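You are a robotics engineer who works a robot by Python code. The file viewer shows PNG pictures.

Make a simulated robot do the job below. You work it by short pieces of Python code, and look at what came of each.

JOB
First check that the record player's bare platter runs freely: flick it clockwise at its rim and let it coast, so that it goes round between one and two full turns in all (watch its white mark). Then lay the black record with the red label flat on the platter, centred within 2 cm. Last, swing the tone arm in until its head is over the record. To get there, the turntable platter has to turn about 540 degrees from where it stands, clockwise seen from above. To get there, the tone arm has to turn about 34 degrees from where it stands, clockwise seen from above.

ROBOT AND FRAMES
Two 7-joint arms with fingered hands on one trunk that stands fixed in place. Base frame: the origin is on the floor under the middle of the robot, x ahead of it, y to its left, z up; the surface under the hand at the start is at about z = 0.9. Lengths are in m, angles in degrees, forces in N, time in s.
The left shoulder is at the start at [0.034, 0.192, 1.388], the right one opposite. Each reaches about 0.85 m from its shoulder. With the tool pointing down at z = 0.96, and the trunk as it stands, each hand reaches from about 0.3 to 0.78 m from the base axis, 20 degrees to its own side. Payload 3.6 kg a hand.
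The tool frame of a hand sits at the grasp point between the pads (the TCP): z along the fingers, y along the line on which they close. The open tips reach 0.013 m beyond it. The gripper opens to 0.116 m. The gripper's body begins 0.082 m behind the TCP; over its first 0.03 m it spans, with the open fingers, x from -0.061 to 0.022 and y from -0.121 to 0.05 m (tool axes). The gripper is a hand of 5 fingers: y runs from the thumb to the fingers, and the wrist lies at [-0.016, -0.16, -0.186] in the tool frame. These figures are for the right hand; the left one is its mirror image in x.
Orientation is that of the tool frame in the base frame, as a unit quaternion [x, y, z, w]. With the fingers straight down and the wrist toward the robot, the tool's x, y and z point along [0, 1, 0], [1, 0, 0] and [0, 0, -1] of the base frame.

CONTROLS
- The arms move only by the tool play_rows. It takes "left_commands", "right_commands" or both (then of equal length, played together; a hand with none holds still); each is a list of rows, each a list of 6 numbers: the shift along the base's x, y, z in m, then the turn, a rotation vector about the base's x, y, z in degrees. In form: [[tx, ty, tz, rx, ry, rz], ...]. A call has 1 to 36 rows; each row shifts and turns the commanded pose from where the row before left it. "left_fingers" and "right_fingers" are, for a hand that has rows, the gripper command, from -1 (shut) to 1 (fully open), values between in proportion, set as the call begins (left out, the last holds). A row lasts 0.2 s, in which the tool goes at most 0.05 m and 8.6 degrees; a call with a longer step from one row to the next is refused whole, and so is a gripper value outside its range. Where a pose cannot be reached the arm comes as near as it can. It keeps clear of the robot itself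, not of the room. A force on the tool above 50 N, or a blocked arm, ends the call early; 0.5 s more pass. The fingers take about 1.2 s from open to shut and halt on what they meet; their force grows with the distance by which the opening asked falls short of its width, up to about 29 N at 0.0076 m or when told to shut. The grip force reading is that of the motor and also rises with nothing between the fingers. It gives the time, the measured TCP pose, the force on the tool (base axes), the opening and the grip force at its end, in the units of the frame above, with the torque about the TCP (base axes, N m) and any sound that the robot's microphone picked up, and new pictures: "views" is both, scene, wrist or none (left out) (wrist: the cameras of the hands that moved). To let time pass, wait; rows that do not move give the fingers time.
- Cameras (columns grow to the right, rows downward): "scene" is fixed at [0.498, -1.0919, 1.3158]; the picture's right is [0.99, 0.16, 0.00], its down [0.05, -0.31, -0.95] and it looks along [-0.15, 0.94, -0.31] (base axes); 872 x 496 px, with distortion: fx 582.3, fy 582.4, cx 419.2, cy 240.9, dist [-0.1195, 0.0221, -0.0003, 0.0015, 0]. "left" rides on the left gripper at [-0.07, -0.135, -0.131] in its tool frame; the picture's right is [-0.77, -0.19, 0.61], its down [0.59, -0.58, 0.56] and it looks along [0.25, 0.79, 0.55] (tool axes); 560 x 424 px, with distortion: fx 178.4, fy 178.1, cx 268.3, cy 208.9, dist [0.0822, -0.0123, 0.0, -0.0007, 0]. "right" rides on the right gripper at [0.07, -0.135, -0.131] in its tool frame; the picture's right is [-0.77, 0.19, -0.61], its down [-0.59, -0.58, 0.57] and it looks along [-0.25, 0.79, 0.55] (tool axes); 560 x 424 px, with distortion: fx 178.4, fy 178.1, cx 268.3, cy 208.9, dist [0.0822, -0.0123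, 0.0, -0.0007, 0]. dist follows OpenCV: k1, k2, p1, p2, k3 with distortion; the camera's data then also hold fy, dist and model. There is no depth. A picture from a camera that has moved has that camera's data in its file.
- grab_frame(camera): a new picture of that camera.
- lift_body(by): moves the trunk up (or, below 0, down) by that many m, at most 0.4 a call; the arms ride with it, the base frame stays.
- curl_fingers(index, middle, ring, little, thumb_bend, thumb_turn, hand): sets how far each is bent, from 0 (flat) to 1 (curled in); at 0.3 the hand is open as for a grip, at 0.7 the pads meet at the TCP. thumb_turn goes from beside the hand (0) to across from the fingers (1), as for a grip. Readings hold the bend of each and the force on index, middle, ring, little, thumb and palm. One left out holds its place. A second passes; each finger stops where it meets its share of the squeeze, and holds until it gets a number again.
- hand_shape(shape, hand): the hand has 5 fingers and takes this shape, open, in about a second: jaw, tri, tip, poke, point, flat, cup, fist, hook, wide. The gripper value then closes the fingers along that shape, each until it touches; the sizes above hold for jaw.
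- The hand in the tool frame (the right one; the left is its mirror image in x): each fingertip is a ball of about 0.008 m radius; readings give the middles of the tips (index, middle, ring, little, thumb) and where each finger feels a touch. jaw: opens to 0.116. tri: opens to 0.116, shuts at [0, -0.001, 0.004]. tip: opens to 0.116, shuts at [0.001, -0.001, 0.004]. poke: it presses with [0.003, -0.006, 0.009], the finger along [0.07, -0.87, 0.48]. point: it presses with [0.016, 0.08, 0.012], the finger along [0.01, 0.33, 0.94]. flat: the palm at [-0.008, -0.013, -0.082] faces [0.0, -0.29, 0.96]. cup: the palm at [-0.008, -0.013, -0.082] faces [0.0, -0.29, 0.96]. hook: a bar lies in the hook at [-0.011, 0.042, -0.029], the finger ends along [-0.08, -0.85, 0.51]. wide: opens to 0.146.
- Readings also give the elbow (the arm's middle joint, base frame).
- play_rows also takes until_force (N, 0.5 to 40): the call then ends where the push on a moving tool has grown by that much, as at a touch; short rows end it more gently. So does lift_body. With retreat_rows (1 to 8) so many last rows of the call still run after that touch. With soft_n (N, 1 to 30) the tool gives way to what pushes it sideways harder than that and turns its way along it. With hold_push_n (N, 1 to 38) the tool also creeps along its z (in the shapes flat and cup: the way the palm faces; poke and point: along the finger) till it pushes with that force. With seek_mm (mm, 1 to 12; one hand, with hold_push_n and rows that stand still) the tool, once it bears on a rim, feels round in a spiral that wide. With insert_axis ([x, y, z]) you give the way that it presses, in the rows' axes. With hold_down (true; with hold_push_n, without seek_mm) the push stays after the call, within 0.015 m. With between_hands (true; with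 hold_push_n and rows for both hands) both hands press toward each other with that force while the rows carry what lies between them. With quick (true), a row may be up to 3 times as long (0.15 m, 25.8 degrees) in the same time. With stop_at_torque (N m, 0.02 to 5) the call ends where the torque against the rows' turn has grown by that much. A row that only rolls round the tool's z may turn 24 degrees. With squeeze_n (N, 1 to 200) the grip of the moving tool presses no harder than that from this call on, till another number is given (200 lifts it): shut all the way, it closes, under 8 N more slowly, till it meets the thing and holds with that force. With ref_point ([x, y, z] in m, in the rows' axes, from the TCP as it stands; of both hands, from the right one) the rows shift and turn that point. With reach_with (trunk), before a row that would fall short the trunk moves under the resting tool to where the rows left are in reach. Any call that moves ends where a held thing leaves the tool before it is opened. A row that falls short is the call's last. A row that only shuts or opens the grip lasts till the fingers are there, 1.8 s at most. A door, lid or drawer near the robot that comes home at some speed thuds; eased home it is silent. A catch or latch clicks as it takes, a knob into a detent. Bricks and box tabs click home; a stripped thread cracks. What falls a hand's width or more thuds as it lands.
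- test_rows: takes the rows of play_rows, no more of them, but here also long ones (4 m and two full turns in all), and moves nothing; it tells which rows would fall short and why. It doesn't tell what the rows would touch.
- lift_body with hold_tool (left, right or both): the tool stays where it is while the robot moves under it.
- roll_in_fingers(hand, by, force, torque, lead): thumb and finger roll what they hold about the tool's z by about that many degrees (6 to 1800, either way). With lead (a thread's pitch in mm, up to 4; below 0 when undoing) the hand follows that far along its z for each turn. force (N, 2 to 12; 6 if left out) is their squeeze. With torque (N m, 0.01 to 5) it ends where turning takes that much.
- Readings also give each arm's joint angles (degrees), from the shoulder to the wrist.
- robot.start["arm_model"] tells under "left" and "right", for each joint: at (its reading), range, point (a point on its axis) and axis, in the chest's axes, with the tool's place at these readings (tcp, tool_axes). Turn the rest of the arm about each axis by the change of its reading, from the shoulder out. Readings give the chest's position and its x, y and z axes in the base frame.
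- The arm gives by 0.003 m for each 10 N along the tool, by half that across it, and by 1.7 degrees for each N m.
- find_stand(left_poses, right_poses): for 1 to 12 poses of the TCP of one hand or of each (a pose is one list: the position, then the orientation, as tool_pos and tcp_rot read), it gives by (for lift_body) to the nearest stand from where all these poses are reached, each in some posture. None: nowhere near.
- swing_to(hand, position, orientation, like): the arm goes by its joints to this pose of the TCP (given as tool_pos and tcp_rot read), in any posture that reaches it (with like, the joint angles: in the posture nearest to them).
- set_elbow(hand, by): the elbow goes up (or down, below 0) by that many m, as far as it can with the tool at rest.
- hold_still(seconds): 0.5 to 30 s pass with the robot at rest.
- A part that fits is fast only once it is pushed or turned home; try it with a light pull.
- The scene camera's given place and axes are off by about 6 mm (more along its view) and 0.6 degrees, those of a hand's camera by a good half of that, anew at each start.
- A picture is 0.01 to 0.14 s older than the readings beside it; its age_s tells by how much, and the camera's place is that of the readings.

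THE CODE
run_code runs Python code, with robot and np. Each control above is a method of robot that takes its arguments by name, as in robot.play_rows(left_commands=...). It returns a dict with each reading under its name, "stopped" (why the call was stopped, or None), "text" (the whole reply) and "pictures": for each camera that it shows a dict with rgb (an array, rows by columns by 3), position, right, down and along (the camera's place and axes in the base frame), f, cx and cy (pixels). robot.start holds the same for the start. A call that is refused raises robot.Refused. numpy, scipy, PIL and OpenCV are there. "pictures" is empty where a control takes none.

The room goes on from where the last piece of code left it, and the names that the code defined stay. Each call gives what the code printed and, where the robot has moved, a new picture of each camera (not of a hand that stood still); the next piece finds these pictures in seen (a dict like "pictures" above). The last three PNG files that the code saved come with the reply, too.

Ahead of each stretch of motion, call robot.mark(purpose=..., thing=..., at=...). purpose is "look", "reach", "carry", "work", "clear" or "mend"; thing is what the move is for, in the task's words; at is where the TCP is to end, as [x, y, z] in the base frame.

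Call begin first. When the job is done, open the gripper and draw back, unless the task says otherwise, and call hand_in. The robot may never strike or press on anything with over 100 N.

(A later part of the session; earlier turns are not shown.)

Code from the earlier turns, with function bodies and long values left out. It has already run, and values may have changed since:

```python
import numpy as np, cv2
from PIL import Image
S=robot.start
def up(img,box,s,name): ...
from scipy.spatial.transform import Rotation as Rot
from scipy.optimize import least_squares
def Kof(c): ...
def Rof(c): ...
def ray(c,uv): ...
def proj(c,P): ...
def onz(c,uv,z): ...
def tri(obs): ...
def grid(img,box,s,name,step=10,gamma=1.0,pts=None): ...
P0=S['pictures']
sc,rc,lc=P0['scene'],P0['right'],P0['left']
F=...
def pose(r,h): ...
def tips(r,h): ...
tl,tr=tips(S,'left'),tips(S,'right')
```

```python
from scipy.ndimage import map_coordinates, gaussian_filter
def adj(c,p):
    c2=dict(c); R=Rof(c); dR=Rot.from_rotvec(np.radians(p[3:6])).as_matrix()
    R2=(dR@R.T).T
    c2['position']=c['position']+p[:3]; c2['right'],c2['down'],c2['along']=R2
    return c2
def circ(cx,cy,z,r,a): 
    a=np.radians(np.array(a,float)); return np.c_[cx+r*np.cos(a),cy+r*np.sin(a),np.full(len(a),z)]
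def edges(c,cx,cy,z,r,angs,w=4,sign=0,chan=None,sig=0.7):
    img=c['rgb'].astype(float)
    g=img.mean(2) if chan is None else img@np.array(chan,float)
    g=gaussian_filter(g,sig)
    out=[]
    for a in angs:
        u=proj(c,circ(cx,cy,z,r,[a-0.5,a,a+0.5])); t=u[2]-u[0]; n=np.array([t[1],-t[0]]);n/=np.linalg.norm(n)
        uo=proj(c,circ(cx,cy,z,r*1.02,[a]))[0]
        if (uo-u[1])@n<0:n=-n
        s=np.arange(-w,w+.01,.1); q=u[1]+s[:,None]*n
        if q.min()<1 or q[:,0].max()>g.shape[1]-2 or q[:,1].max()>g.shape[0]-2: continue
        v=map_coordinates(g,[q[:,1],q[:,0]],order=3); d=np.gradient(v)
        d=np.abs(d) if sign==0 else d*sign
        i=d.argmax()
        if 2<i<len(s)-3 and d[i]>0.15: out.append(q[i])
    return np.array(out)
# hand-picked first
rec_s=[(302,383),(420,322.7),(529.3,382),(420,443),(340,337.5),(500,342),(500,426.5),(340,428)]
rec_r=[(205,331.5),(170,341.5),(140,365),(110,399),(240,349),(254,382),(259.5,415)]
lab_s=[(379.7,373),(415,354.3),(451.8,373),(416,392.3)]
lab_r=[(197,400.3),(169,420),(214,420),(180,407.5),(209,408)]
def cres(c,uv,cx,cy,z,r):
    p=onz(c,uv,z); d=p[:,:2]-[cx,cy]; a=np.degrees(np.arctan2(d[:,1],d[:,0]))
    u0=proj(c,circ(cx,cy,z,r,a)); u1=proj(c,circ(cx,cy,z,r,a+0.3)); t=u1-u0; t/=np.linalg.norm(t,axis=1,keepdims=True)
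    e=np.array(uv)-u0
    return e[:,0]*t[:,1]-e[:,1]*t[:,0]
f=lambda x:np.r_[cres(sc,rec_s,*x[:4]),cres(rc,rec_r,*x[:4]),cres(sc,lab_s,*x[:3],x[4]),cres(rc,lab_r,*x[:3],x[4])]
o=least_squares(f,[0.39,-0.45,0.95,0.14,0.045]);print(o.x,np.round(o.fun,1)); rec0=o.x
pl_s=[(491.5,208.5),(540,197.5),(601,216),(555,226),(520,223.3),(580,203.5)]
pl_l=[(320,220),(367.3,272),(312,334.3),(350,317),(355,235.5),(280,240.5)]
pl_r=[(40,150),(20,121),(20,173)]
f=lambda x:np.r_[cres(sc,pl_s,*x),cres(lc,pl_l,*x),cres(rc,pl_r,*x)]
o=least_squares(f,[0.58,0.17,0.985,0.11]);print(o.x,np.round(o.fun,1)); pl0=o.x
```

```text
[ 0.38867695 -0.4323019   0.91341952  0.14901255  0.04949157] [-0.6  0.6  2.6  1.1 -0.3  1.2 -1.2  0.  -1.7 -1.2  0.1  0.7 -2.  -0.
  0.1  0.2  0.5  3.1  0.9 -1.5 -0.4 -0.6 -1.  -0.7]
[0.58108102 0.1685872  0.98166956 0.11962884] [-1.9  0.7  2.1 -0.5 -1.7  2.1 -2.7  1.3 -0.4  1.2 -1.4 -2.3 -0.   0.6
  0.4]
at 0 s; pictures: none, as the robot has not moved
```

```python
E={}
E['rec_s']=edges(sc,*rec0[:4],list(range(20,200,6))+list(range(330,380,6)),w=4)
E['rec_r']=edges(rc,*rec0[:4],range(-80,130,6),w=4)
E['lab_s']=edges(sc,*rec0[:3],rec0[4],range(0,360,12),w=4,sign=-1,chan=[1,-.5,-.5])
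E['lab_r']=edges(rc,*rec0[:3],rec0[4],range(-90,90,8),w=5,sign=-1,chan=[1,-.5,-.5])
E['pl_l']=edges(lc,*pl0,range(150,330,6),w=4,sign=-1)
E['pl_r']=edges(rc,*pl0,range(230,360,6),w=4,sign=-1)
grid(sc['rgb'],(290,300,560,460),5,'a.png',10,0.6,np.r_[E['rec_s'],E['lab_s']])
grid(rc['rgb'],(0,90,300,424),4,'b.png',20,0.6,np.r_[E['rec_r'],E['lab_r'],E['pl_r']])
grid(lc['rgb'],(250,200,400,350),8,'c.png',10,0.6,E['pl_l'])
```

```text
at 0 s; pictures: a.png, b.png, c.png
```

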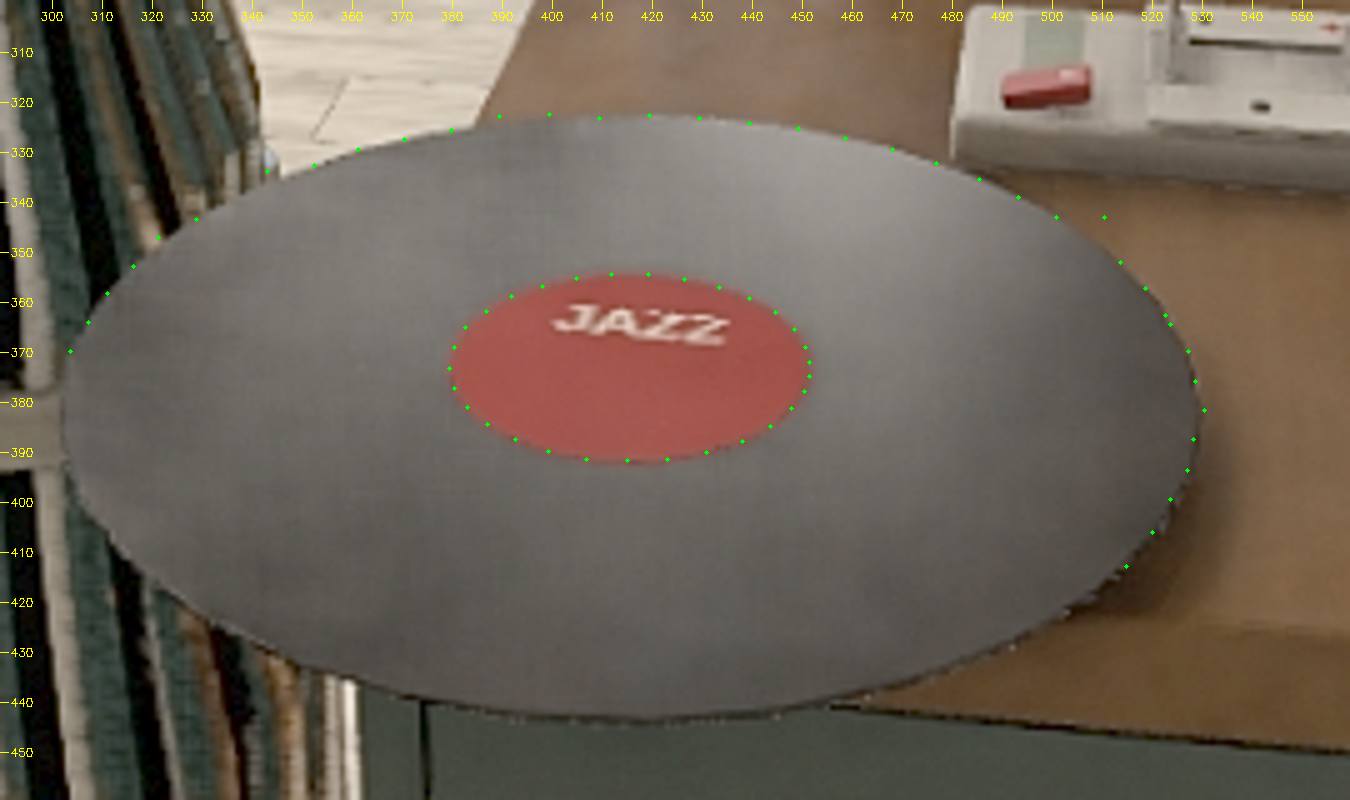

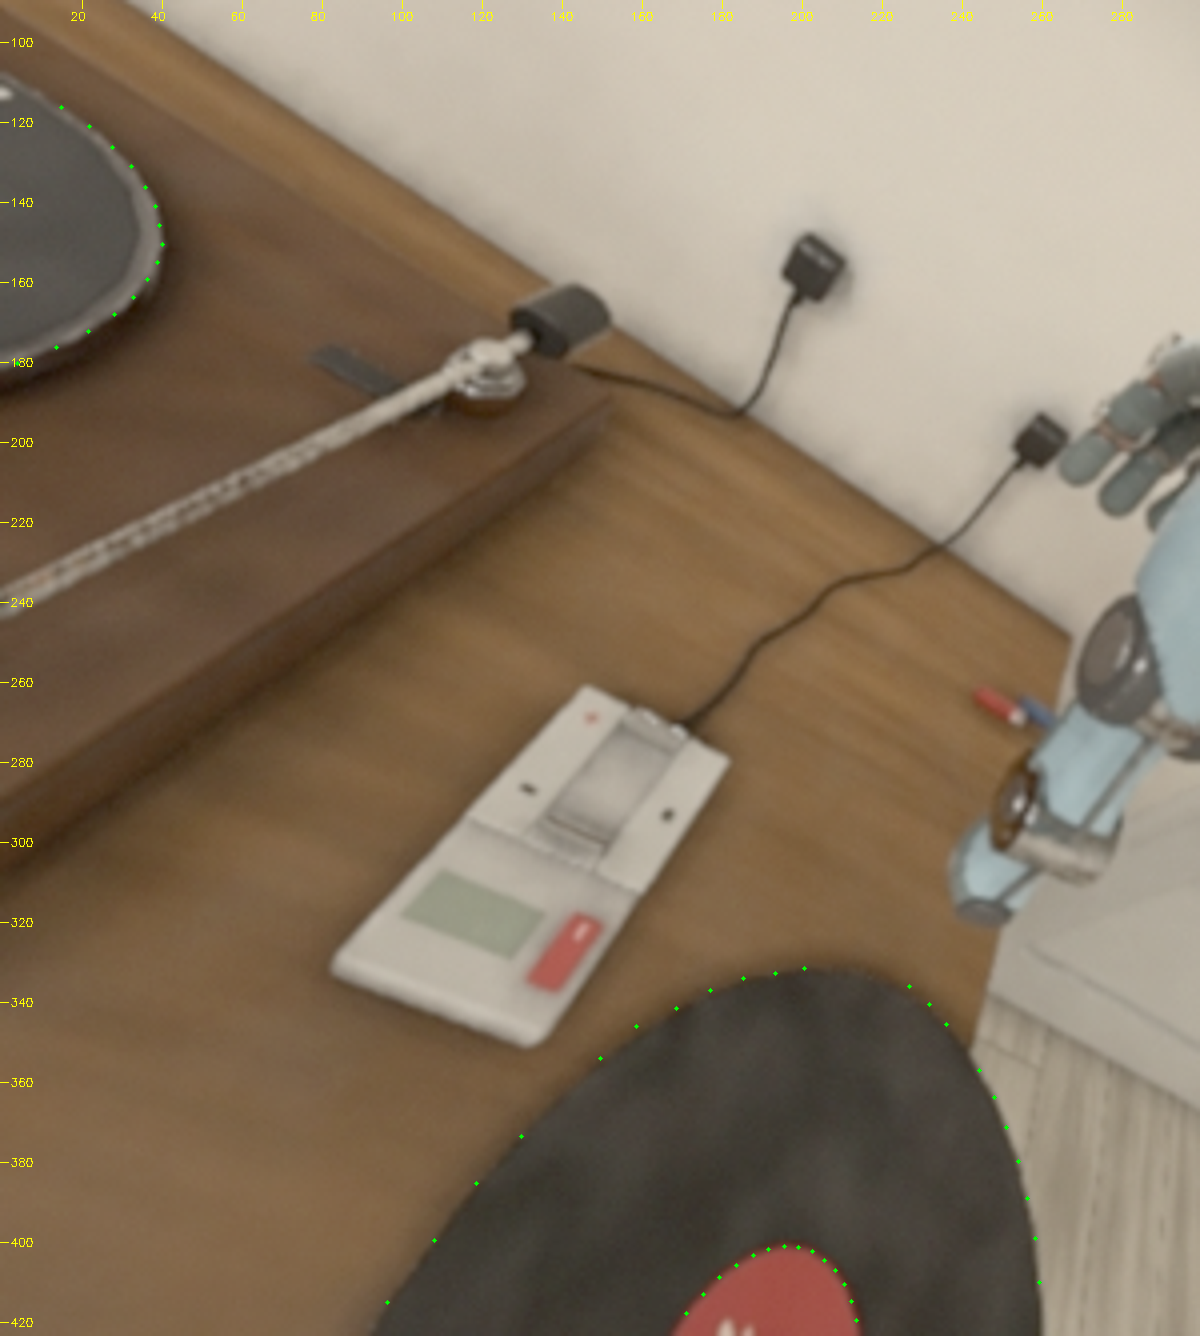

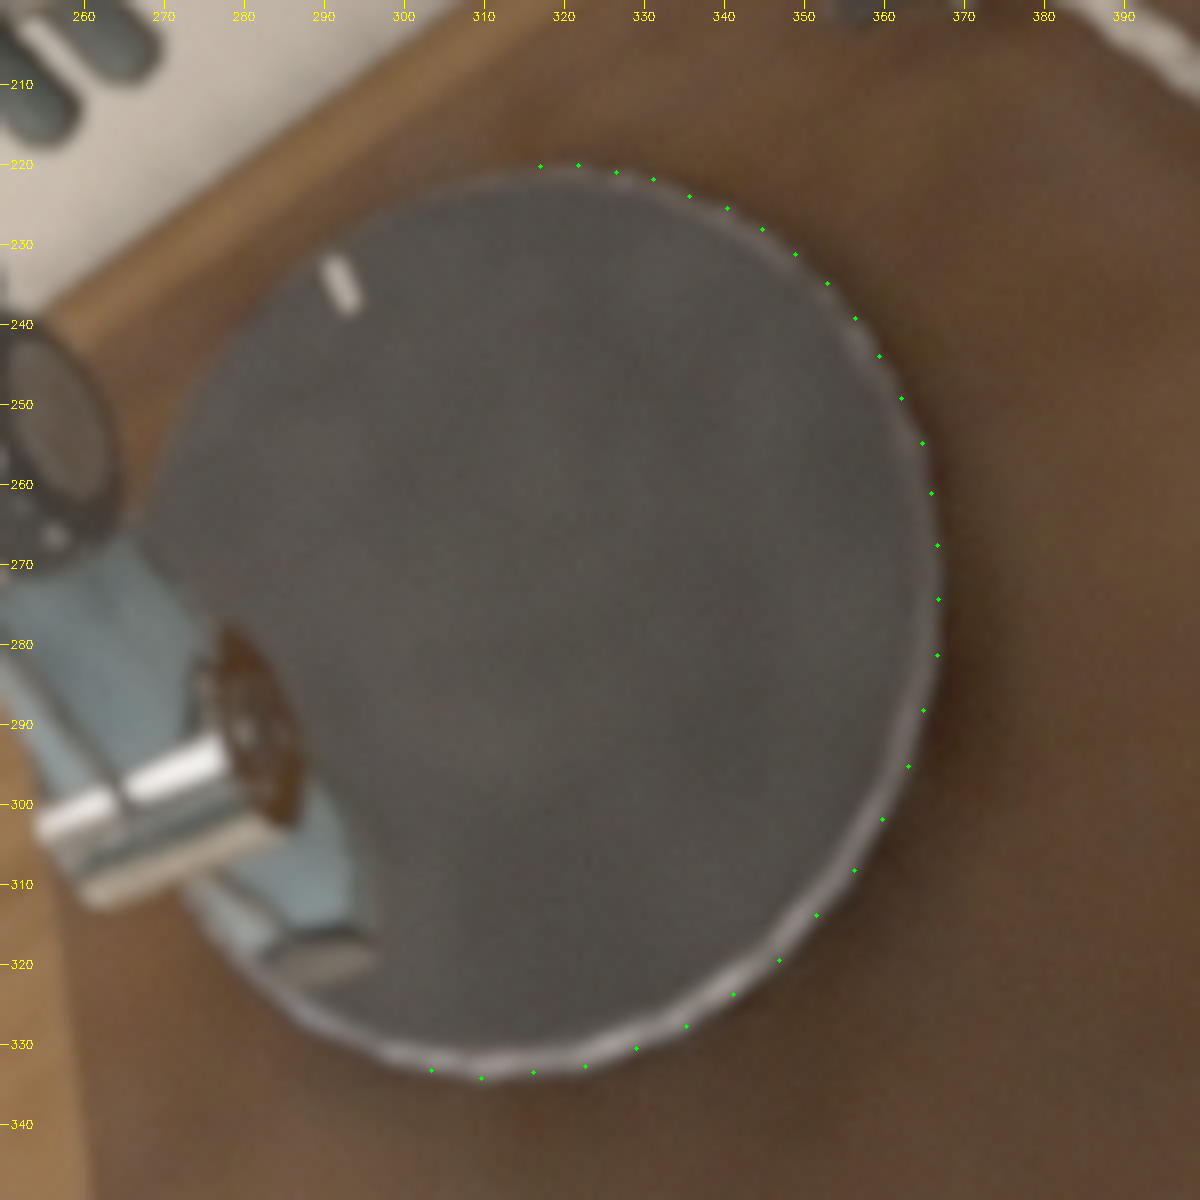

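```python
names=list(F.keys())
cid={id(sc):0,id(lc):1,id(rc):2}
tipobs=[(0,tr[4],(479.8,99.8)),(0,tl[4],(473.8,110)),(0,tl[0],(539.7,111.8)),(0,tr[1],(581.8,103.8)),
        (1,tl[0],(265.2,205.3)),(1,tl[1],(255,213.3)),(2,tr[0],(269.2,206.2)),(2,tr[1],(279.2,214))]
pl_s2=[(491.5,208.5),(601,216),(555,226.3),(520,223.5),(500,217.5),(590,223.3),(500,201.3)]
def unpack(x):
    cams=[adj(c,x[6*i:6*i+6]) for i,c in enumerate((sc,lc,rc))]
    return cams,x[18:24],x[24:28],x[28:].reshape(-1,3)
def res(x):
    cams,rec,pl,P=unpack(x); r=[]
    for i,(sp,sr) in enumerate([(0.005,0.4),(0.002,0.25),(0.002,0.25)]):
        r+=list(x[6*i:6*i+3]/sp)+list(x[6*i+3:6*i+6]/sr)
    for k,p in zip(names,P):
        for c,uv in F[k]:
            sg=0.4 if k in('plus','minus','dot','mark') else 1.0
            r+=list((proj(cams[cid[id(c)]],p)[0]-uv)/sg)
    for i,p,uv in tipobs: r+=list((proj(cams[i],p)[0]-uv)/0.8)
    r+=list(cres(cams[0],E['rec_s'],*rec[:4])/1.0)+list(cres(cams[2],E['rec_r'],*rec[:4])/1.0)
    r+=list(cres(cams[0],E['lab_s'],rec[0],rec[1],rec[5],rec[4])/0.7)+list(cres(cams[2],E['lab_r'],rec[0],rec[1],rec[5],rec[4])/0.7)
    r+=[(rec[5]-rec[2]-0.0003)/0.0005]
    r+=list(cres(cams[0],pl_s2,*pl)/0.7)+list(cres(cams[1],E['pl_l'],*pl)/1.0)+list(cres(cams[2],E['pl_r'],*pl)/1.0)
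    D=dict(zip(names,P))
    r+=[(D['pl_xy+-'][2]-D['pl_--'][2])/0.001,(D['pl_-+'][2]-D['pl_--'][2])/0.001,(D['plus'][2]-D['minus'][2])/0.0005,(D['plus'][2]-D['dot'][2])/0.0005,(D['mark'][2]-pl[2]-0.002)/0.0015]
    return np.array(r)
x0=np.r_[np.zeros(18),rec0,rec0[2],pl0,np.array([tri(F[k])[0] for k in names]).ravel()]
o=least_squares(res,x0,loss='soft_l1',x_scale=np.r_[[.001]*3+[.1]*3,[.001]*3+[.1]*3,[.001]*3+[.1]*3,np.full(len(x0)-18,.001)])
cams,rec,pl,P=unpack(o.x)
np.set_printoptions(precision=4,suppress=True,linewidth=150)
print(o.x[:18].reshape(3,6),'\nrec',rec,'\npl',pl,'rms',np.sqrt(np.mean(o.fun**2)))
D=dict(zip(names,P))
for k in names: print(k,D[k])
cov=np.linalg.inv(o.jac.T@o.jac); print(np.sqrt(np.diag(cov))[18:28])
BA=o.x.copy()
SC,LC,RC=cams
print('counter front edge',onz(SC,[(386,323),(394,300),(420,250),(444,201)],0.9))
print('counter side edge',onz(SC,[(520,424),(600,429),(808,443)],0.9), onz(RC,[(242.5,351),(249,322),(267,249)],0.9))
```

```text
[[ 0.0023  0.      0.0046  0.1149 -0.248  -0.0009]
 [ 0.0007  0.0002 -0.0021 -0.0112  0.5201 -0.0338]
 [-0.0007  0.0007  0.0025  0.1268  0.0421 -0.0893]] 
rec [ 0.39   -0.4292  0.9174  0.1487  0.0474  0.9177] 
pl [0.5789 0.1699 0.9868 0.1208] rms 0.5509365673391873
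mark [0.6741 0.17   0.9901]
pl_xy+- [ 0.7442 -0.0789  0.9702]
pl_-- [ 0.4117 -0.0782  0.9701]
pl_-+ [0.41   0.3333 0.97  ]
pivot [ 0.6885 -0.0394  1.0122]
plus [ 0.5852 -0.1982  0.9257]
minus [ 0.5435 -0.1985  0.9256]
dot [ 0.5598 -0.2627  0.9255]
plugfar [ 0.8565 -0.1193  1.0714]
plugnear [ 0.8563 -0.3289  1.0716]
cw [ 0.7411 -0.0391  1.0066]
head [ 0.4775 -0.0405  1.0073]
lift [ 0.4934 -0.0408  1.032 ]
switch [ 0.4368 -0.0553  0.9784]
knob [ 0.3935 -0.0118  0.94  ]
[0.0013 0.0015 0.0016 0.0007 0.0003 0.0016 0.0012 0.0014 0.0015 0.0007]
counter front edge [[ 0.3129 -0.2579  0.9   ]
 [ 0.3074 -0.1659  0.9   ]
 [ 0.3099  0.1096  0.9   ]
 [ 0.3096  0.5555  0.9   ]]
counter side edge [[ 0.5279 -0.4978  0.9   ]
 [ 0.6223 -0.4947  0.9   ]
 [ 0.8654 -0.4961  0.9   ]] [[ 0.5355 -0.4971  0.9   ]
 [ 0.5982 -0.495   0.9   ]
 [ 0.8617 -0.4934  0.9   ]]
at 0 s; pictures: none, as the robot has not moved
```

```python
AM=S['arm_model']
def fk(h,q,chest=None,full=False):
    m=AM[h]; R=np.eye(3); t=np.zeros(3); pts=[]
    for i in range(7):
        a=np.array(m['axis'][i]);a=a/np.linalg.norm(a);p=np.array(m['point'][i])
        pts.append(R@p+t)
        Ri=Rot.from_rotvec(a*np.radians(q[i]-m['at'][i])).as_matrix()
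        t=t+R@(p-Ri@p); R=R@Ri
    T=R@np.array(m['tcp'])+t; Rt=R@np.array(m['tool_axes']).T
    cp,cR=chest if chest is not None else (np.array(S['chest position']),np.array(S['chest axes']).T)
    T=cp+cR@T; Rt=cR@Rt
    if full: return T,Rt,np.array([cp+cR@p for p in pts])
    return T,Rt
def ik(h,p,R,q0,chest=None,w=0.0005):
    rg=np.array(AM[h]['range']); Rm=R.as_matrix()
    def f(q):
        T,Rt=fk(h,q,chest)
        return np.r_[(T-p)*100,Rot.from_matrix(Rt@Rm.T).as_rotvec()*30,(q-q0)*w]
    o=least_squares(f,np.clip(q0,rg[:,0]+1.01,rg[:,1]-1.01),bounds=(rg[:,0]+1,rg[:,1]-1))
    return o.x,np.linalg.norm(o.fun[:3])/100,np.degrees(np.linalg.norm(o.fun[3:6])/30)
Rdown=Rot.from_matrix(np.array([[0,1,0],[1,0,0],[0,0,-1.]]).T)
def rz(a): return Rot.from_euler('z',a,degrees=True)
def ry(a): return Rot.from_euler('y',a,degrees=True)
def rx(a): return Rot.from_euler('x',a,degrees=True)
def mkrows(poses):
    rows=[]
    for (p0,R0),(p1,R1) in zip(poses[:-1],poses[1:]):
        rows.append([float(v) for v in np.r_[p1-p0,np.degrees((R1*R0.inv()).as_rotvec())]])
    return rows
PC=np.array([0.579,0.170])
tipL=np.array([-0.016,0.08,0.012])
qL=np.array(S['left_joint angles'])
for yaw in (0,-20):
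  for th in (200,170,140,110,80):
    R=rz(yaw)*Rdown
    c=circ(*PC,0.989,0.113,[th])[0]; p=c-R.apply(tipL)
    q,e,er=ik('left',p,R,qL); print(yaw,th,p,np.round(q),round(e,4),round(er,1))
print('green',tri([(SC,(468,130)),])[0] if 0 else onz(SC,[(467,198),(443,200)],0.91),'bowl',onz(SC,[(586,202)],0.9))
grid(sc['rgb'],(560,205,670,265),12,'a.png',5,0.6)
grid(sc['rgb'],(430,100,640,215),6,'b.png',10,0.7)
```

```text
0 200 [0.3928 0.1474 1.001 ] [-10.  20. -21. 133.  -6. -73.  27.] 0.0 0.0
0 170 [0.3877 0.2056 1.001 ] [-15.  20.  -8. 134.   5. -68.  17.] 0.0 0.0
0 140 [0.4124 0.2586 1.001 ] [-12.  20.   3. 128.  16. -67.   7.] 0.0 0.0
0 110 [0.4604 0.2922 1.001 ] [ -4.  20.   8. 118.  21. -67.   2.] 0.0 0.0
0 80 [0.5186 0.2973 1.001 ] [  6.  22.   7. 107.  21. -65.   2.] 0.0 0.0
-20 200 [0.4031 0.1737 1.001 ] [-10.  22.  -5. 129.  26. -66.  -4.] 0.0 0.0
-20 170 [0.398 0.232 1.001] [-12.  19.   8. 126.  37. -68. -18.] 0.0 0.0
-20 140 [0.4227 0.285  1.001 ] [ -6.  18.  19. 117.  44. -73. -28.] 0.0 0.0
-20 110 [0.4706 0.3186 1.001 ] [  3.  20.  22. 105.  45. -74. -33.] 0.0 0.0
-20 80 [0.5289 0.3237 1.001 ] [ 12.  22.  20.  93.  44. -71. -34.] 0.0 0.0
green [[0.3761 0.5639 0.91  ]
 [0.3099 0.5274 0.91  ]] bowl [[0.7246 0.6223 0.9   ]]
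at 0 s; pictures: a.png, b.png
```

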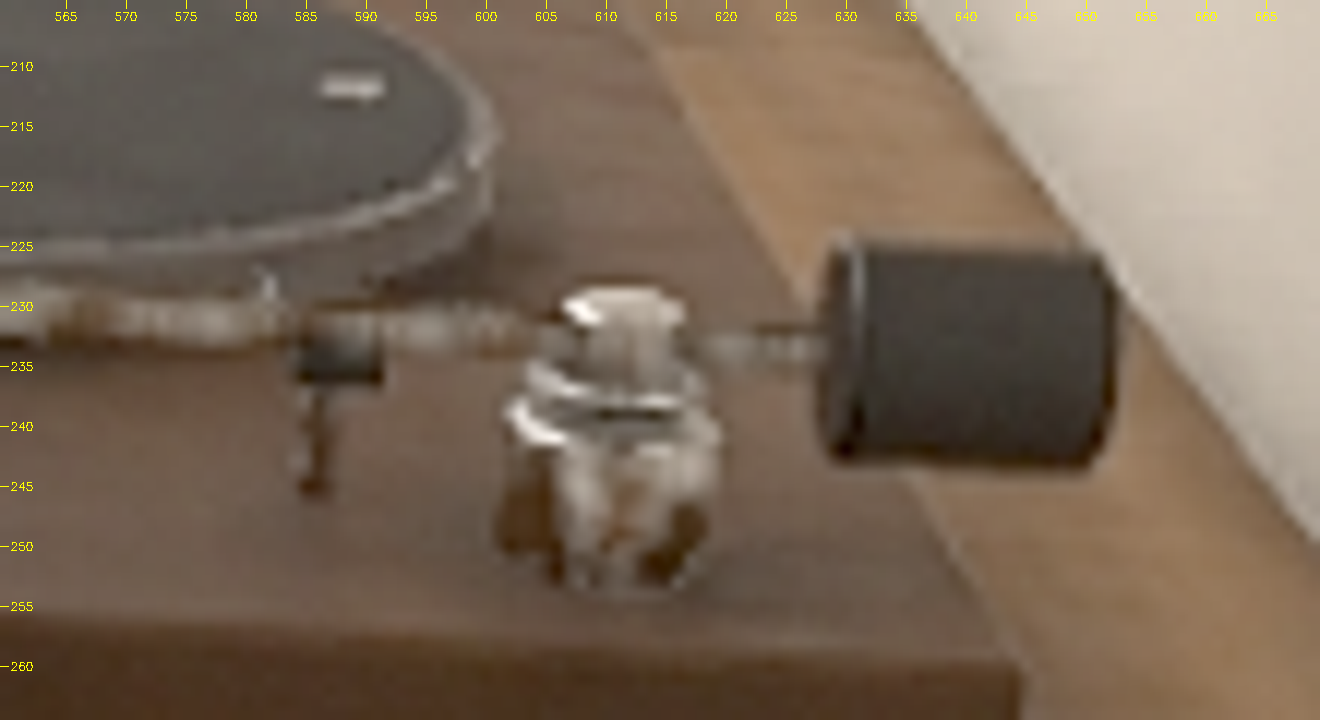

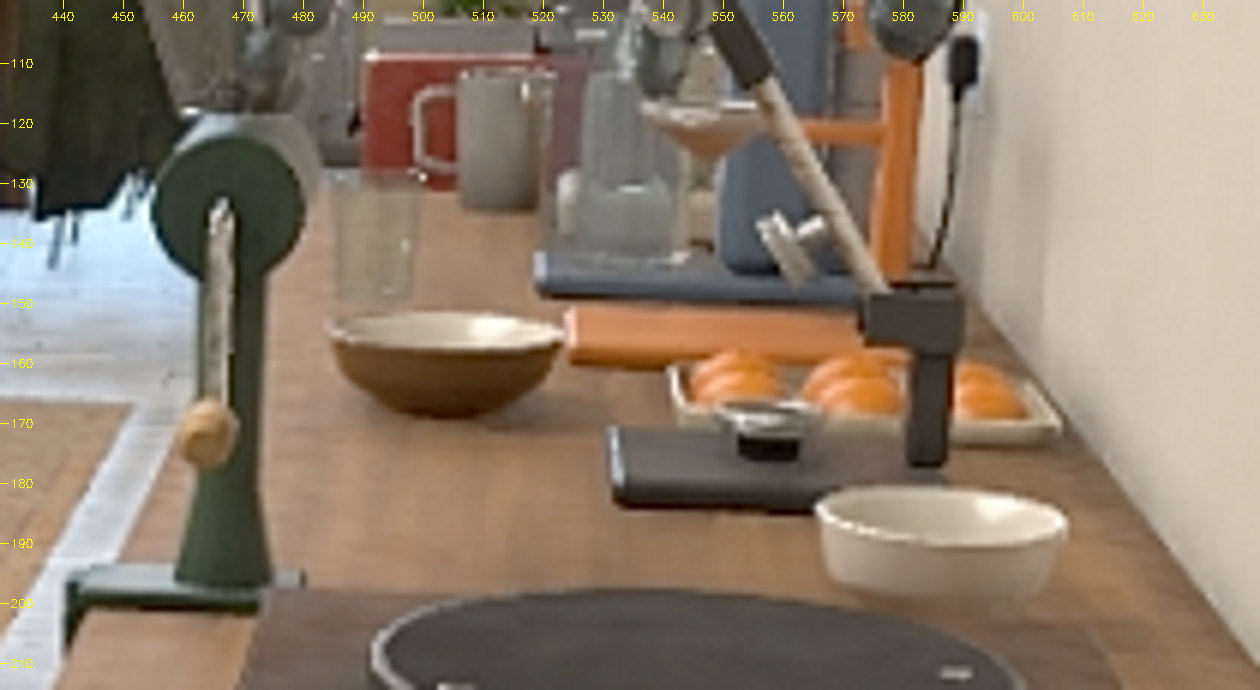

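```python
from scipy.spatial.transform import Slerp
def ease(n):
    s=np.linspace(0,1,n+1); return (1-np.cos(np.pi*s))/2
def seg(a,b,n=None,v=0.04,w=7.5):
    (p0,R0),(p1,R1)=a,b
    rv=(R1*R0.inv()).as_rotvec()
    if n is None: n=max(2,int(np.ceil(np.pi/2*max(np.linalg.norm(p1-p0)/v,np.degrees(np.linalg.norm(rv))/w))))
    return [(p0+(p1-p0)*s,Rot.from_rotvec(rv*s)*R0) for s in ease(n)]
def show(r,h):
    print('t',r['time'],'stopped',r['stopped'])
    for k in ('tool_pos','tcp_rot','force','ft_torque','opening','gripper_force','bend','finger forces','fingertips','joint angles','elbow'):
        print(' ',k,r.get(h+'_'+k))
TH0=150; RF=0.113
c0=circ(*PC,0.989+0.008,RF,[TH0])[0]
robot.mark(purpose='reach',thing='platter rim',at=[float(v) for v in c0-Rdown.apply([-0.016,0.077,0.0045])])
r=robot.hand_shape(shape='point',hand='left'); print(r['text'])
tipL=np.array(r['left_fingertips'][0])
goal=(c0+[0,0,0.02]-Rdown.apply(tipL),Rdown)
rows=mkrows(seg(pose(r,'left'),goal))
print(robot.test_rows(left_commands=rows)['text'])
r=robot.play_rows(left_commands=rows); show(r,'left'); print(tips(r,'left'))
```

```text
time: 1.6
left_tool_pos: [0.4853, 0.1302, 1.2089]
left_tcp_rot: [0.707, 0.707, 0.001, -0.001]
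left_force: [1.1, -0.1, 0.6]
left_ft_torque: [-0.01, -0.03, -0.01]
left_opening: 0.0
left_gripper_force: 0.1
left_shape: point
left_bend: [0.21, 0.96, 0.96, 0.96, 0.98, 0.85]
left_finger forces: [0.0, 0.1, 0.1, 0.1, 0.1, 0.0]
left_fingertips: [[-0.0155, 0.0815, 0.0009], [0.0095, -0.0262, -0.0465], [0.0261, -0.0314, -0.0532], [0.0382, -0.032, -0.0587], [-0.0197, 0.0303, -0.0377]]
left_joint angles: [32.6, 14.1, -7.1, 132.7, 6.8, -114.6, 21.8]
left_elbow: [0.2206, 0.2423, 1.147]
right_tool_pos: [0.5206, -0.2942, 1.2635]
right_tcp_rot: [0.707, 0.708, 0.0, 0.0]
right_force: [-0.4, 0.4, 0.7]
right_ft_torque: [-0.04, 0.02, -0.06]
right_opening: 0.1159
right_gripper_force: 0.0
right_shape: jaw
right_bend: [0.3, 0.3, 0.3, 0.3, 0.3, 0.98]
right_finger forces: [0.0, 0.1, 0.1, 0.1, 0.0, 0.0]
right_fingertips: [[0.0088, 0.0655, 0.005], [-0.0102, 0.0663, 0.0054], [-0.0279, 0.0657, -0.0004], [-0.0442, 0.0663, -0.0206], [0.0, -0.0673, 0.0039]]
right_joint angles: [37.5, 83.2, -21.6, 120.0, 60.7, -68.4, 47.3]
right_elbow: [0.1401, -0.4859, 1.3823]
trunk travel left (down, up): [-0.578, 0.184]
chest position: [0.0032, -0.0001, 1.3844]
chest axes: [[0.9999, 0.0, -0.0109], [0.0, 1.0, 0.0002], [0.0109, -0.0002, 0.9999]]
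every row is in reach
left fingertips at the last pose, as now bent (base frame): [[0.482, 0.226, 1.018], [0.373, 0.252, 1.066], [0.369, 0.268, 1.072], [0.368, 0.28, 1.078], [0.431, 0.222, 1.057]]
t 4.0 stopped None
  tool_pos [0.4007, 0.2416, 1.0186]
  tcp_rot [0.707, 0.707, 0.001, 0.0]
  force [0.9, -0.4, -0.1]
  ft_torque [0.01, 0.02, 0.01]
  opening 0.1079
  gripper_force 0.0
  bend [0.23, 1.0, 1.0, 1.0, 1.0, 0.88]
  finger forces [0.1, 0.0, 0.0, 0.1, 0.0, 0.0]
  fingertips [[-0.016, 0.0782, 0.0038], [0.0097, -0.0278, -0.0542], [0.025, -0.0308, -0.06], [0.0367, -0.0325, -0.0656], [-0.0179, 0.0292, -0.0379]]
  joint angles [-12.7, 21.1, 0.3, 133.2, 14.2, -70.4, 11.7]
  elbow [-0.0257, 0.3053, 1.0963]
[[0.4789 0.2256 1.0149]
 [0.3728 0.2512 1.0728]
 [0.3698 0.2665 1.0786]
 [0.3681 0.2782 1.0842]
 [0.4298 0.2236 1.0565]]
at 4 s; pictures: scene, left
```

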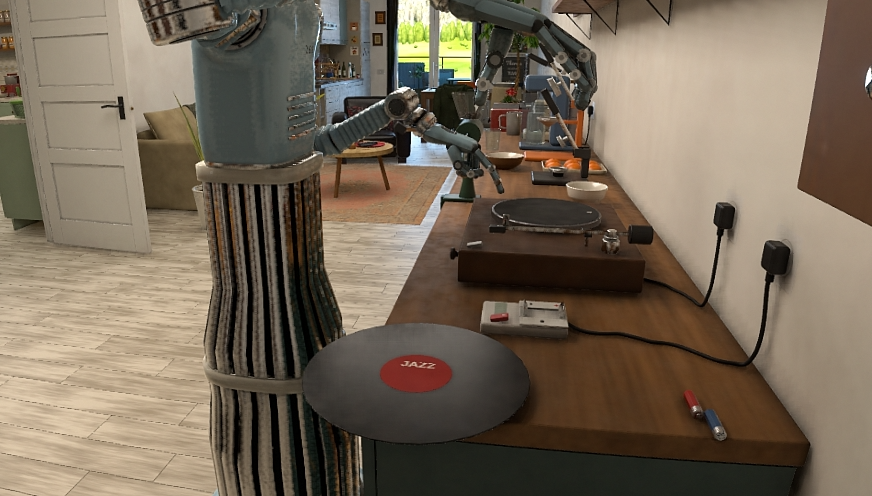

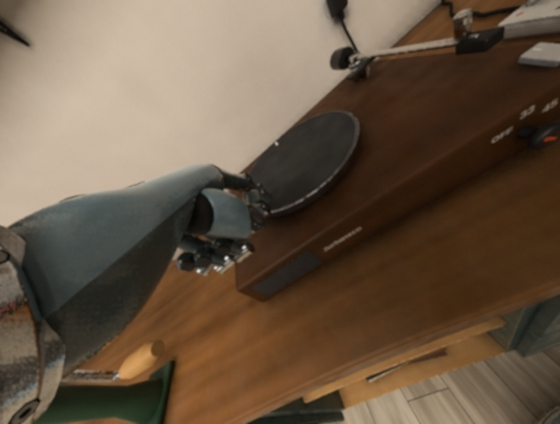

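```python
def mkcorr(c0,C0):
    R0=Rof(c0);R1=Rof(C0)
    return R0@(C0['position']-c0['position']), R1@R0.T
CORR={'scene':mkcorr(sc,SC),'left':mkcorr(lc,LC),'right':mkcorr(rc,RC)}
def fix(c,name):
    dp,dR=CORR[name]; R0=Rof(c); c2=dict(c); c2['position']=np.array(c['position'])+R0.T@dp
    c2['right'],c2['down'],c2['along']=dR@R0
    return c2
lc1=seen['left']; sc1=seen['scene']; r1=r
L1=fix(lc1,'left'); S1=fix(sc1,'scene')
pts=np.r_[circ(*pl,np.arange(0,360,10)),[D[k] for k in names],tips(r,'left')[:1]]
grid(lc1['rgb'],(220,90,400,270),7,'a.png',10,0.55,proj(L1,pts))
grid(lc1['rgb'],(320,0,560,160),6,'b.png',10,0.55,proj(L1,pts))
grid(sc1['rgb'],(400,100,620,240),6,'c.png',10,0.6,proj(S1,np.r_[pts,tips(r,'left')]))
g=robot.grab_frame(camera='scene'); print(g.keys(), g['text'])
```

```text
dict_keys(['stopped', 'text', 'taken', 'pictures']) taken
at 4 s; pictures: a.png, b.png, c.png
```

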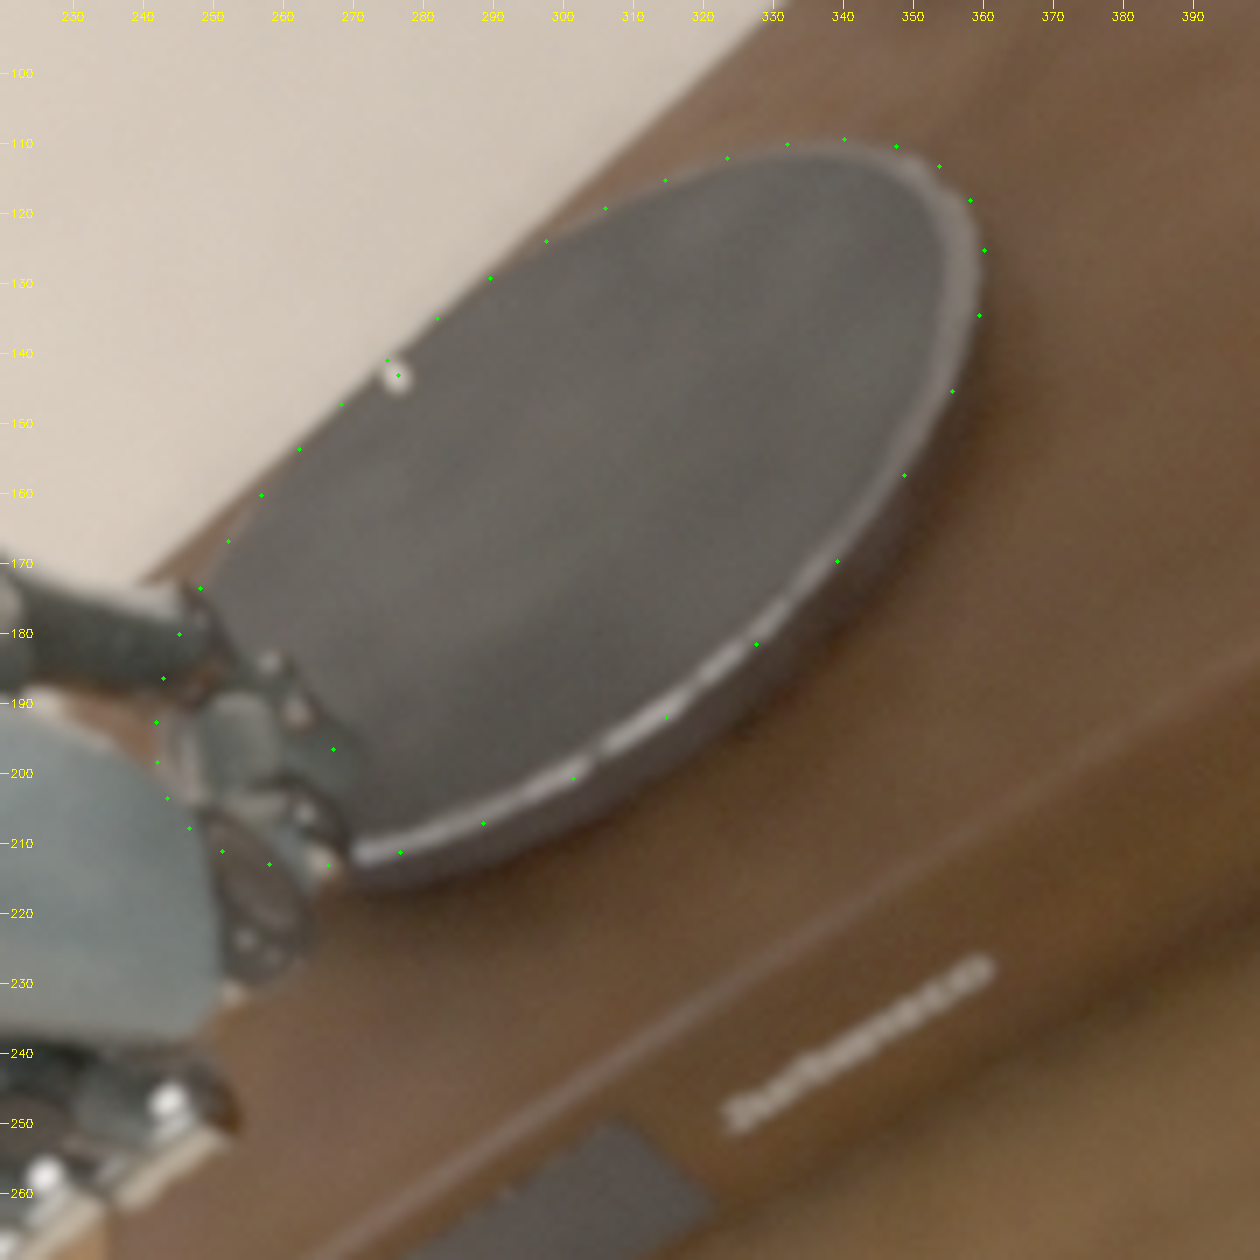

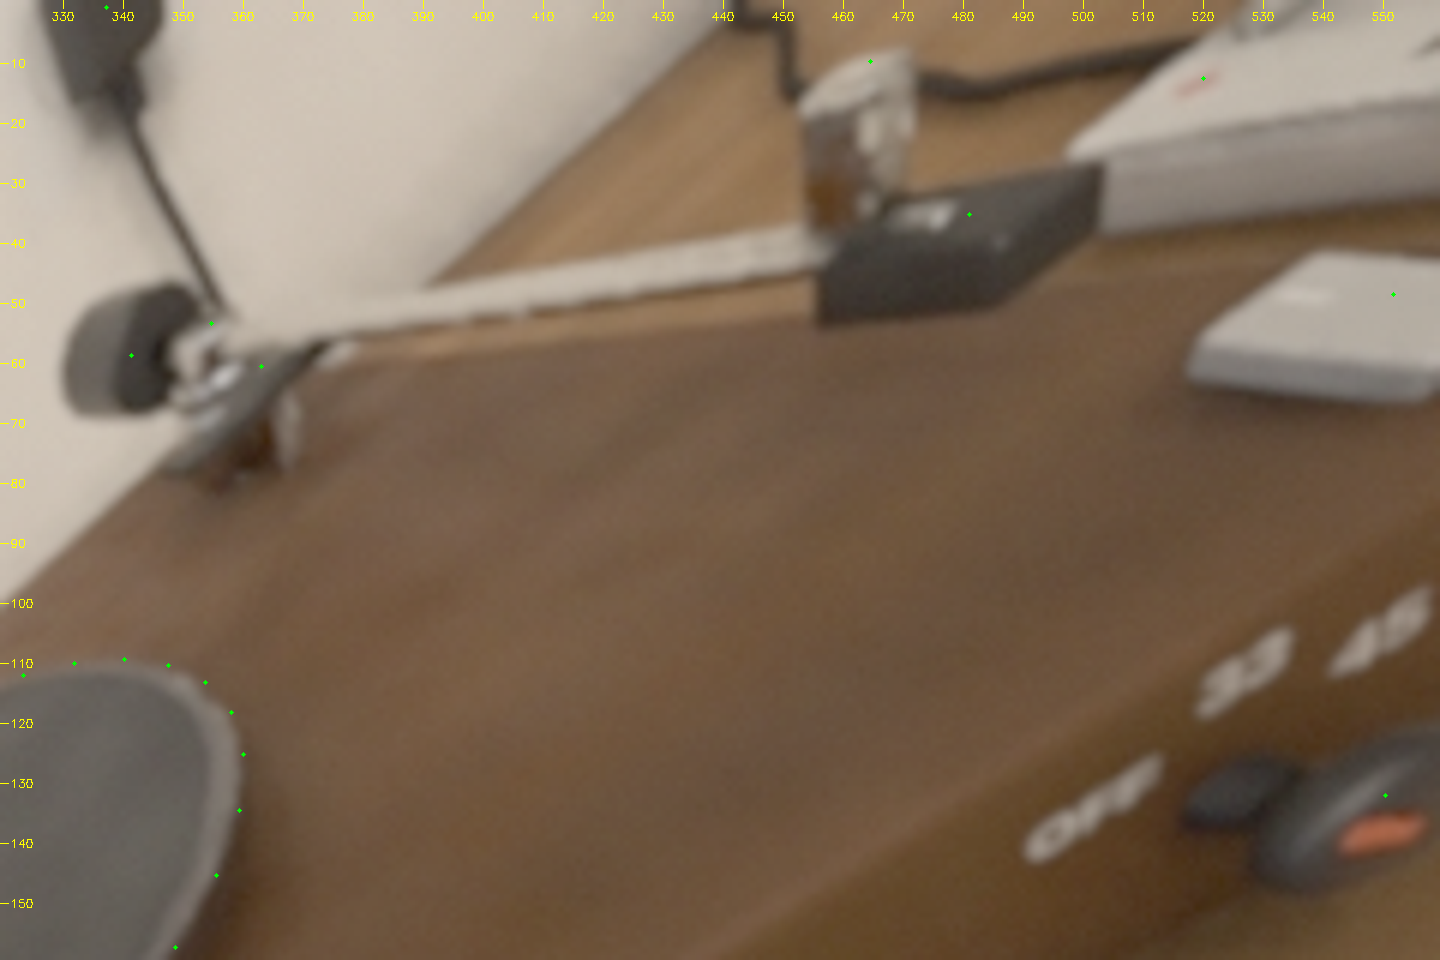

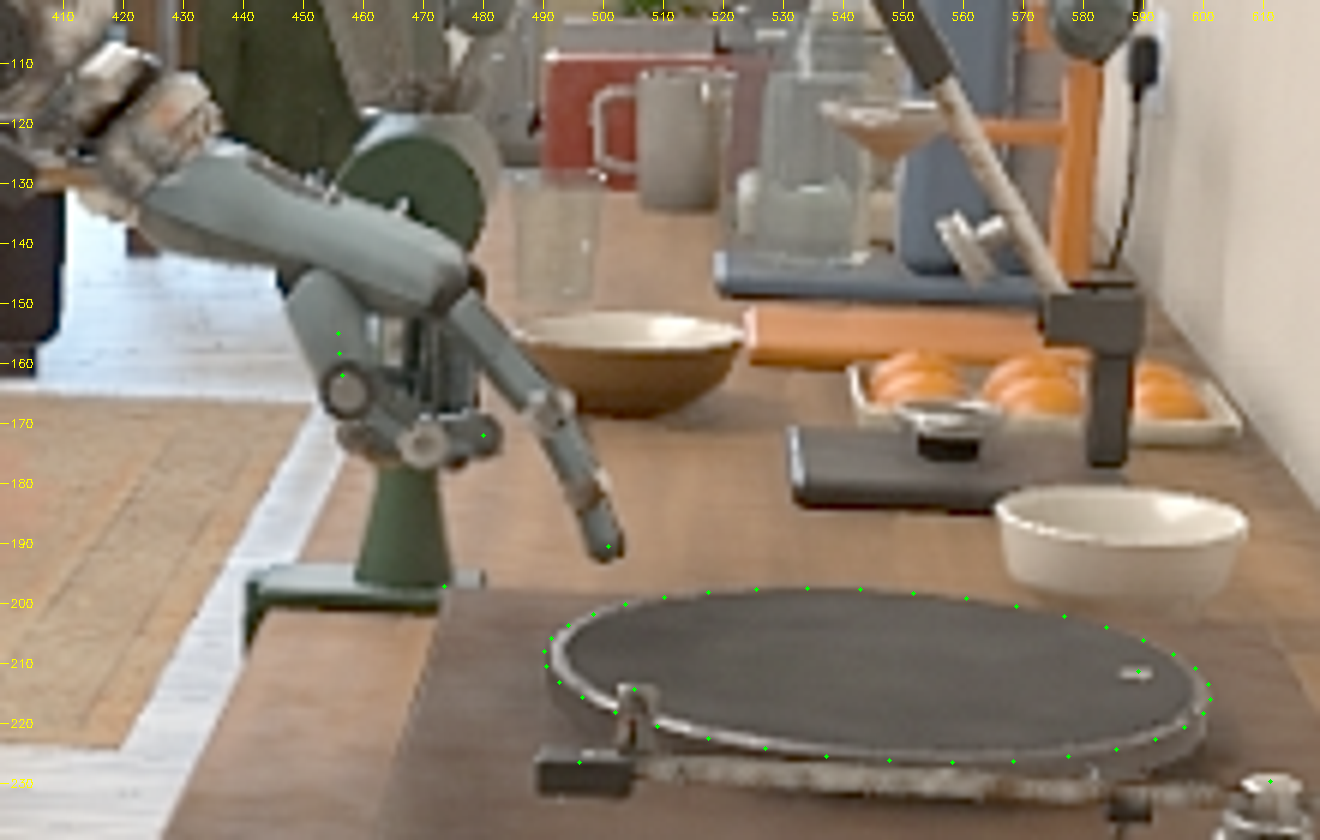

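```python
print(g['taken'])
ANG=np.arange(0,360,1.0)
def ringprof(c,name='scene'):
    C=fix(c,name); gimg=gaussian_filter(c['rgb'].astype(float).mean(2),0.5)
    v=[]
    for rr in (0.090,0.095,0.100):
        u=proj(C,circ(pl[0],pl[1],0.9900,rr,ANG)); v.append(map_coordinates(gimg,[u[:,1],u[:,0]],order=1))
    v=np.mean(v,0); return v-np.median(v)
def markang(c,name='scene'):
    v=ringprof(c,name); i=v.argmax(); idx=np.arange(i-6,i+7); w=np.clip(v[idx%360]-0.4*v[i],0,None)
    o=v.copy(); o[np.arange(i-15,i+16)%360]=0
    return float((idx*w).sum()/w.sum()%360),round(float(v[i]),1),round(float(o.max()),1),int(o.argmax())
print(markang(sc),markang(sc1),markang(g['pictures']['scene']))
tip=tips(r,'left')[0]; print(tip,np.linalg.norm(tip[:2]-PC))
c0=circ(*PC,0,0.112,[TH0])[0]; dxy=c0[:2]-tip[:2]
robot.mark(purpose='reach',thing='platter rim',at=[float(v) for v in np.array(r['left_tool_pos'])+[dxy[0],dxy[1],-0.018]])
rows=[[dxy[0]/3,dxy[1]/3,-0.004,0,0,0]]*3+[[0,0,-0.002,0,0,0]]+[[0,0,-0.0012,0,0,0]]*10
r=robot.play_rows(left_commands=[[float(v) for v in x] for x in rows],until_force=3.0,views='scene'); show(r,'left'); print(tips(r,'left')[0]); print(r['text'][:400]); print(markang(r['pictures']['scene']))
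```

```text
(358.49047015127576, 41.9, 7.2, 213) (358.5965713492929, 46.2, 6.1, 213) (358.52448619845126, 46.4, 6.1, 213)
[0.4789 0.2256 1.0149] 0.1145028263193891
t 7.3 stopped stopped in row 14 (left hand): the force on the tool changed by as much as was asked; the commanded pose now lies on the row's line, as far along as the tool got
  tool_pos [0.4042, 0.2418, 0.9982]
  tcp_rot [0.707, 0.707, 0.002, 0.004]
  force [0.6, 0.0, 1.0]
  ft_torque [0.0, -0.1, 0.02]
  opening 0.0001
  gripper_force 0.1
  bend [0.23, 1.0, 1.0, 1.0, 1.0, 0.88]
  finger forces [1.5, 0.1, 0.0, 0.1, 0.1, 0.0]
  fingertips [[-0.016, 0.0782, 0.0038], [0.0097, -0.0278, -0.0542], [0.025, -0.0308, -0.06], [0.0367, -0.0325, -0.0656], [-0.0179, 0.0292, -0.0379]]
  joint angles [-13.9, 20.2, -0.8, 129.6, 13.1, -65.3, 10.9]
  elbow [-0.0315, 0.3006, 1.096]
[0.4824 0.2258 0.9951]
time: 7.3
left_tool_pos: [0.4042, 0.2418, 0.9982]
left_tcp_rot: [0.707, 0.707, 0.002, 0.004]
left_force: [0.6, 0.0, 1.0]
left_ft_torque: [0.0, -0.1, 0.02]
left_opening: 0.0001
left_gripper_force: 0.1
left_shape: point
left_bend: [0.23, 1.0, 1.0, 1.0, 1.0, 0.88]
left_finger forces: [1.5, 0.1, 0.0, 0.1, 0.1, 0.0]
left_fingertips: [[-0.016, 0.0782, 0.0038], [0.0097, -0.0278, -0.0542], [0.025, -0.0308
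(358.6380182072057, 46.4, 5.0, 213)
at 7 s; pictures: scene, left
```

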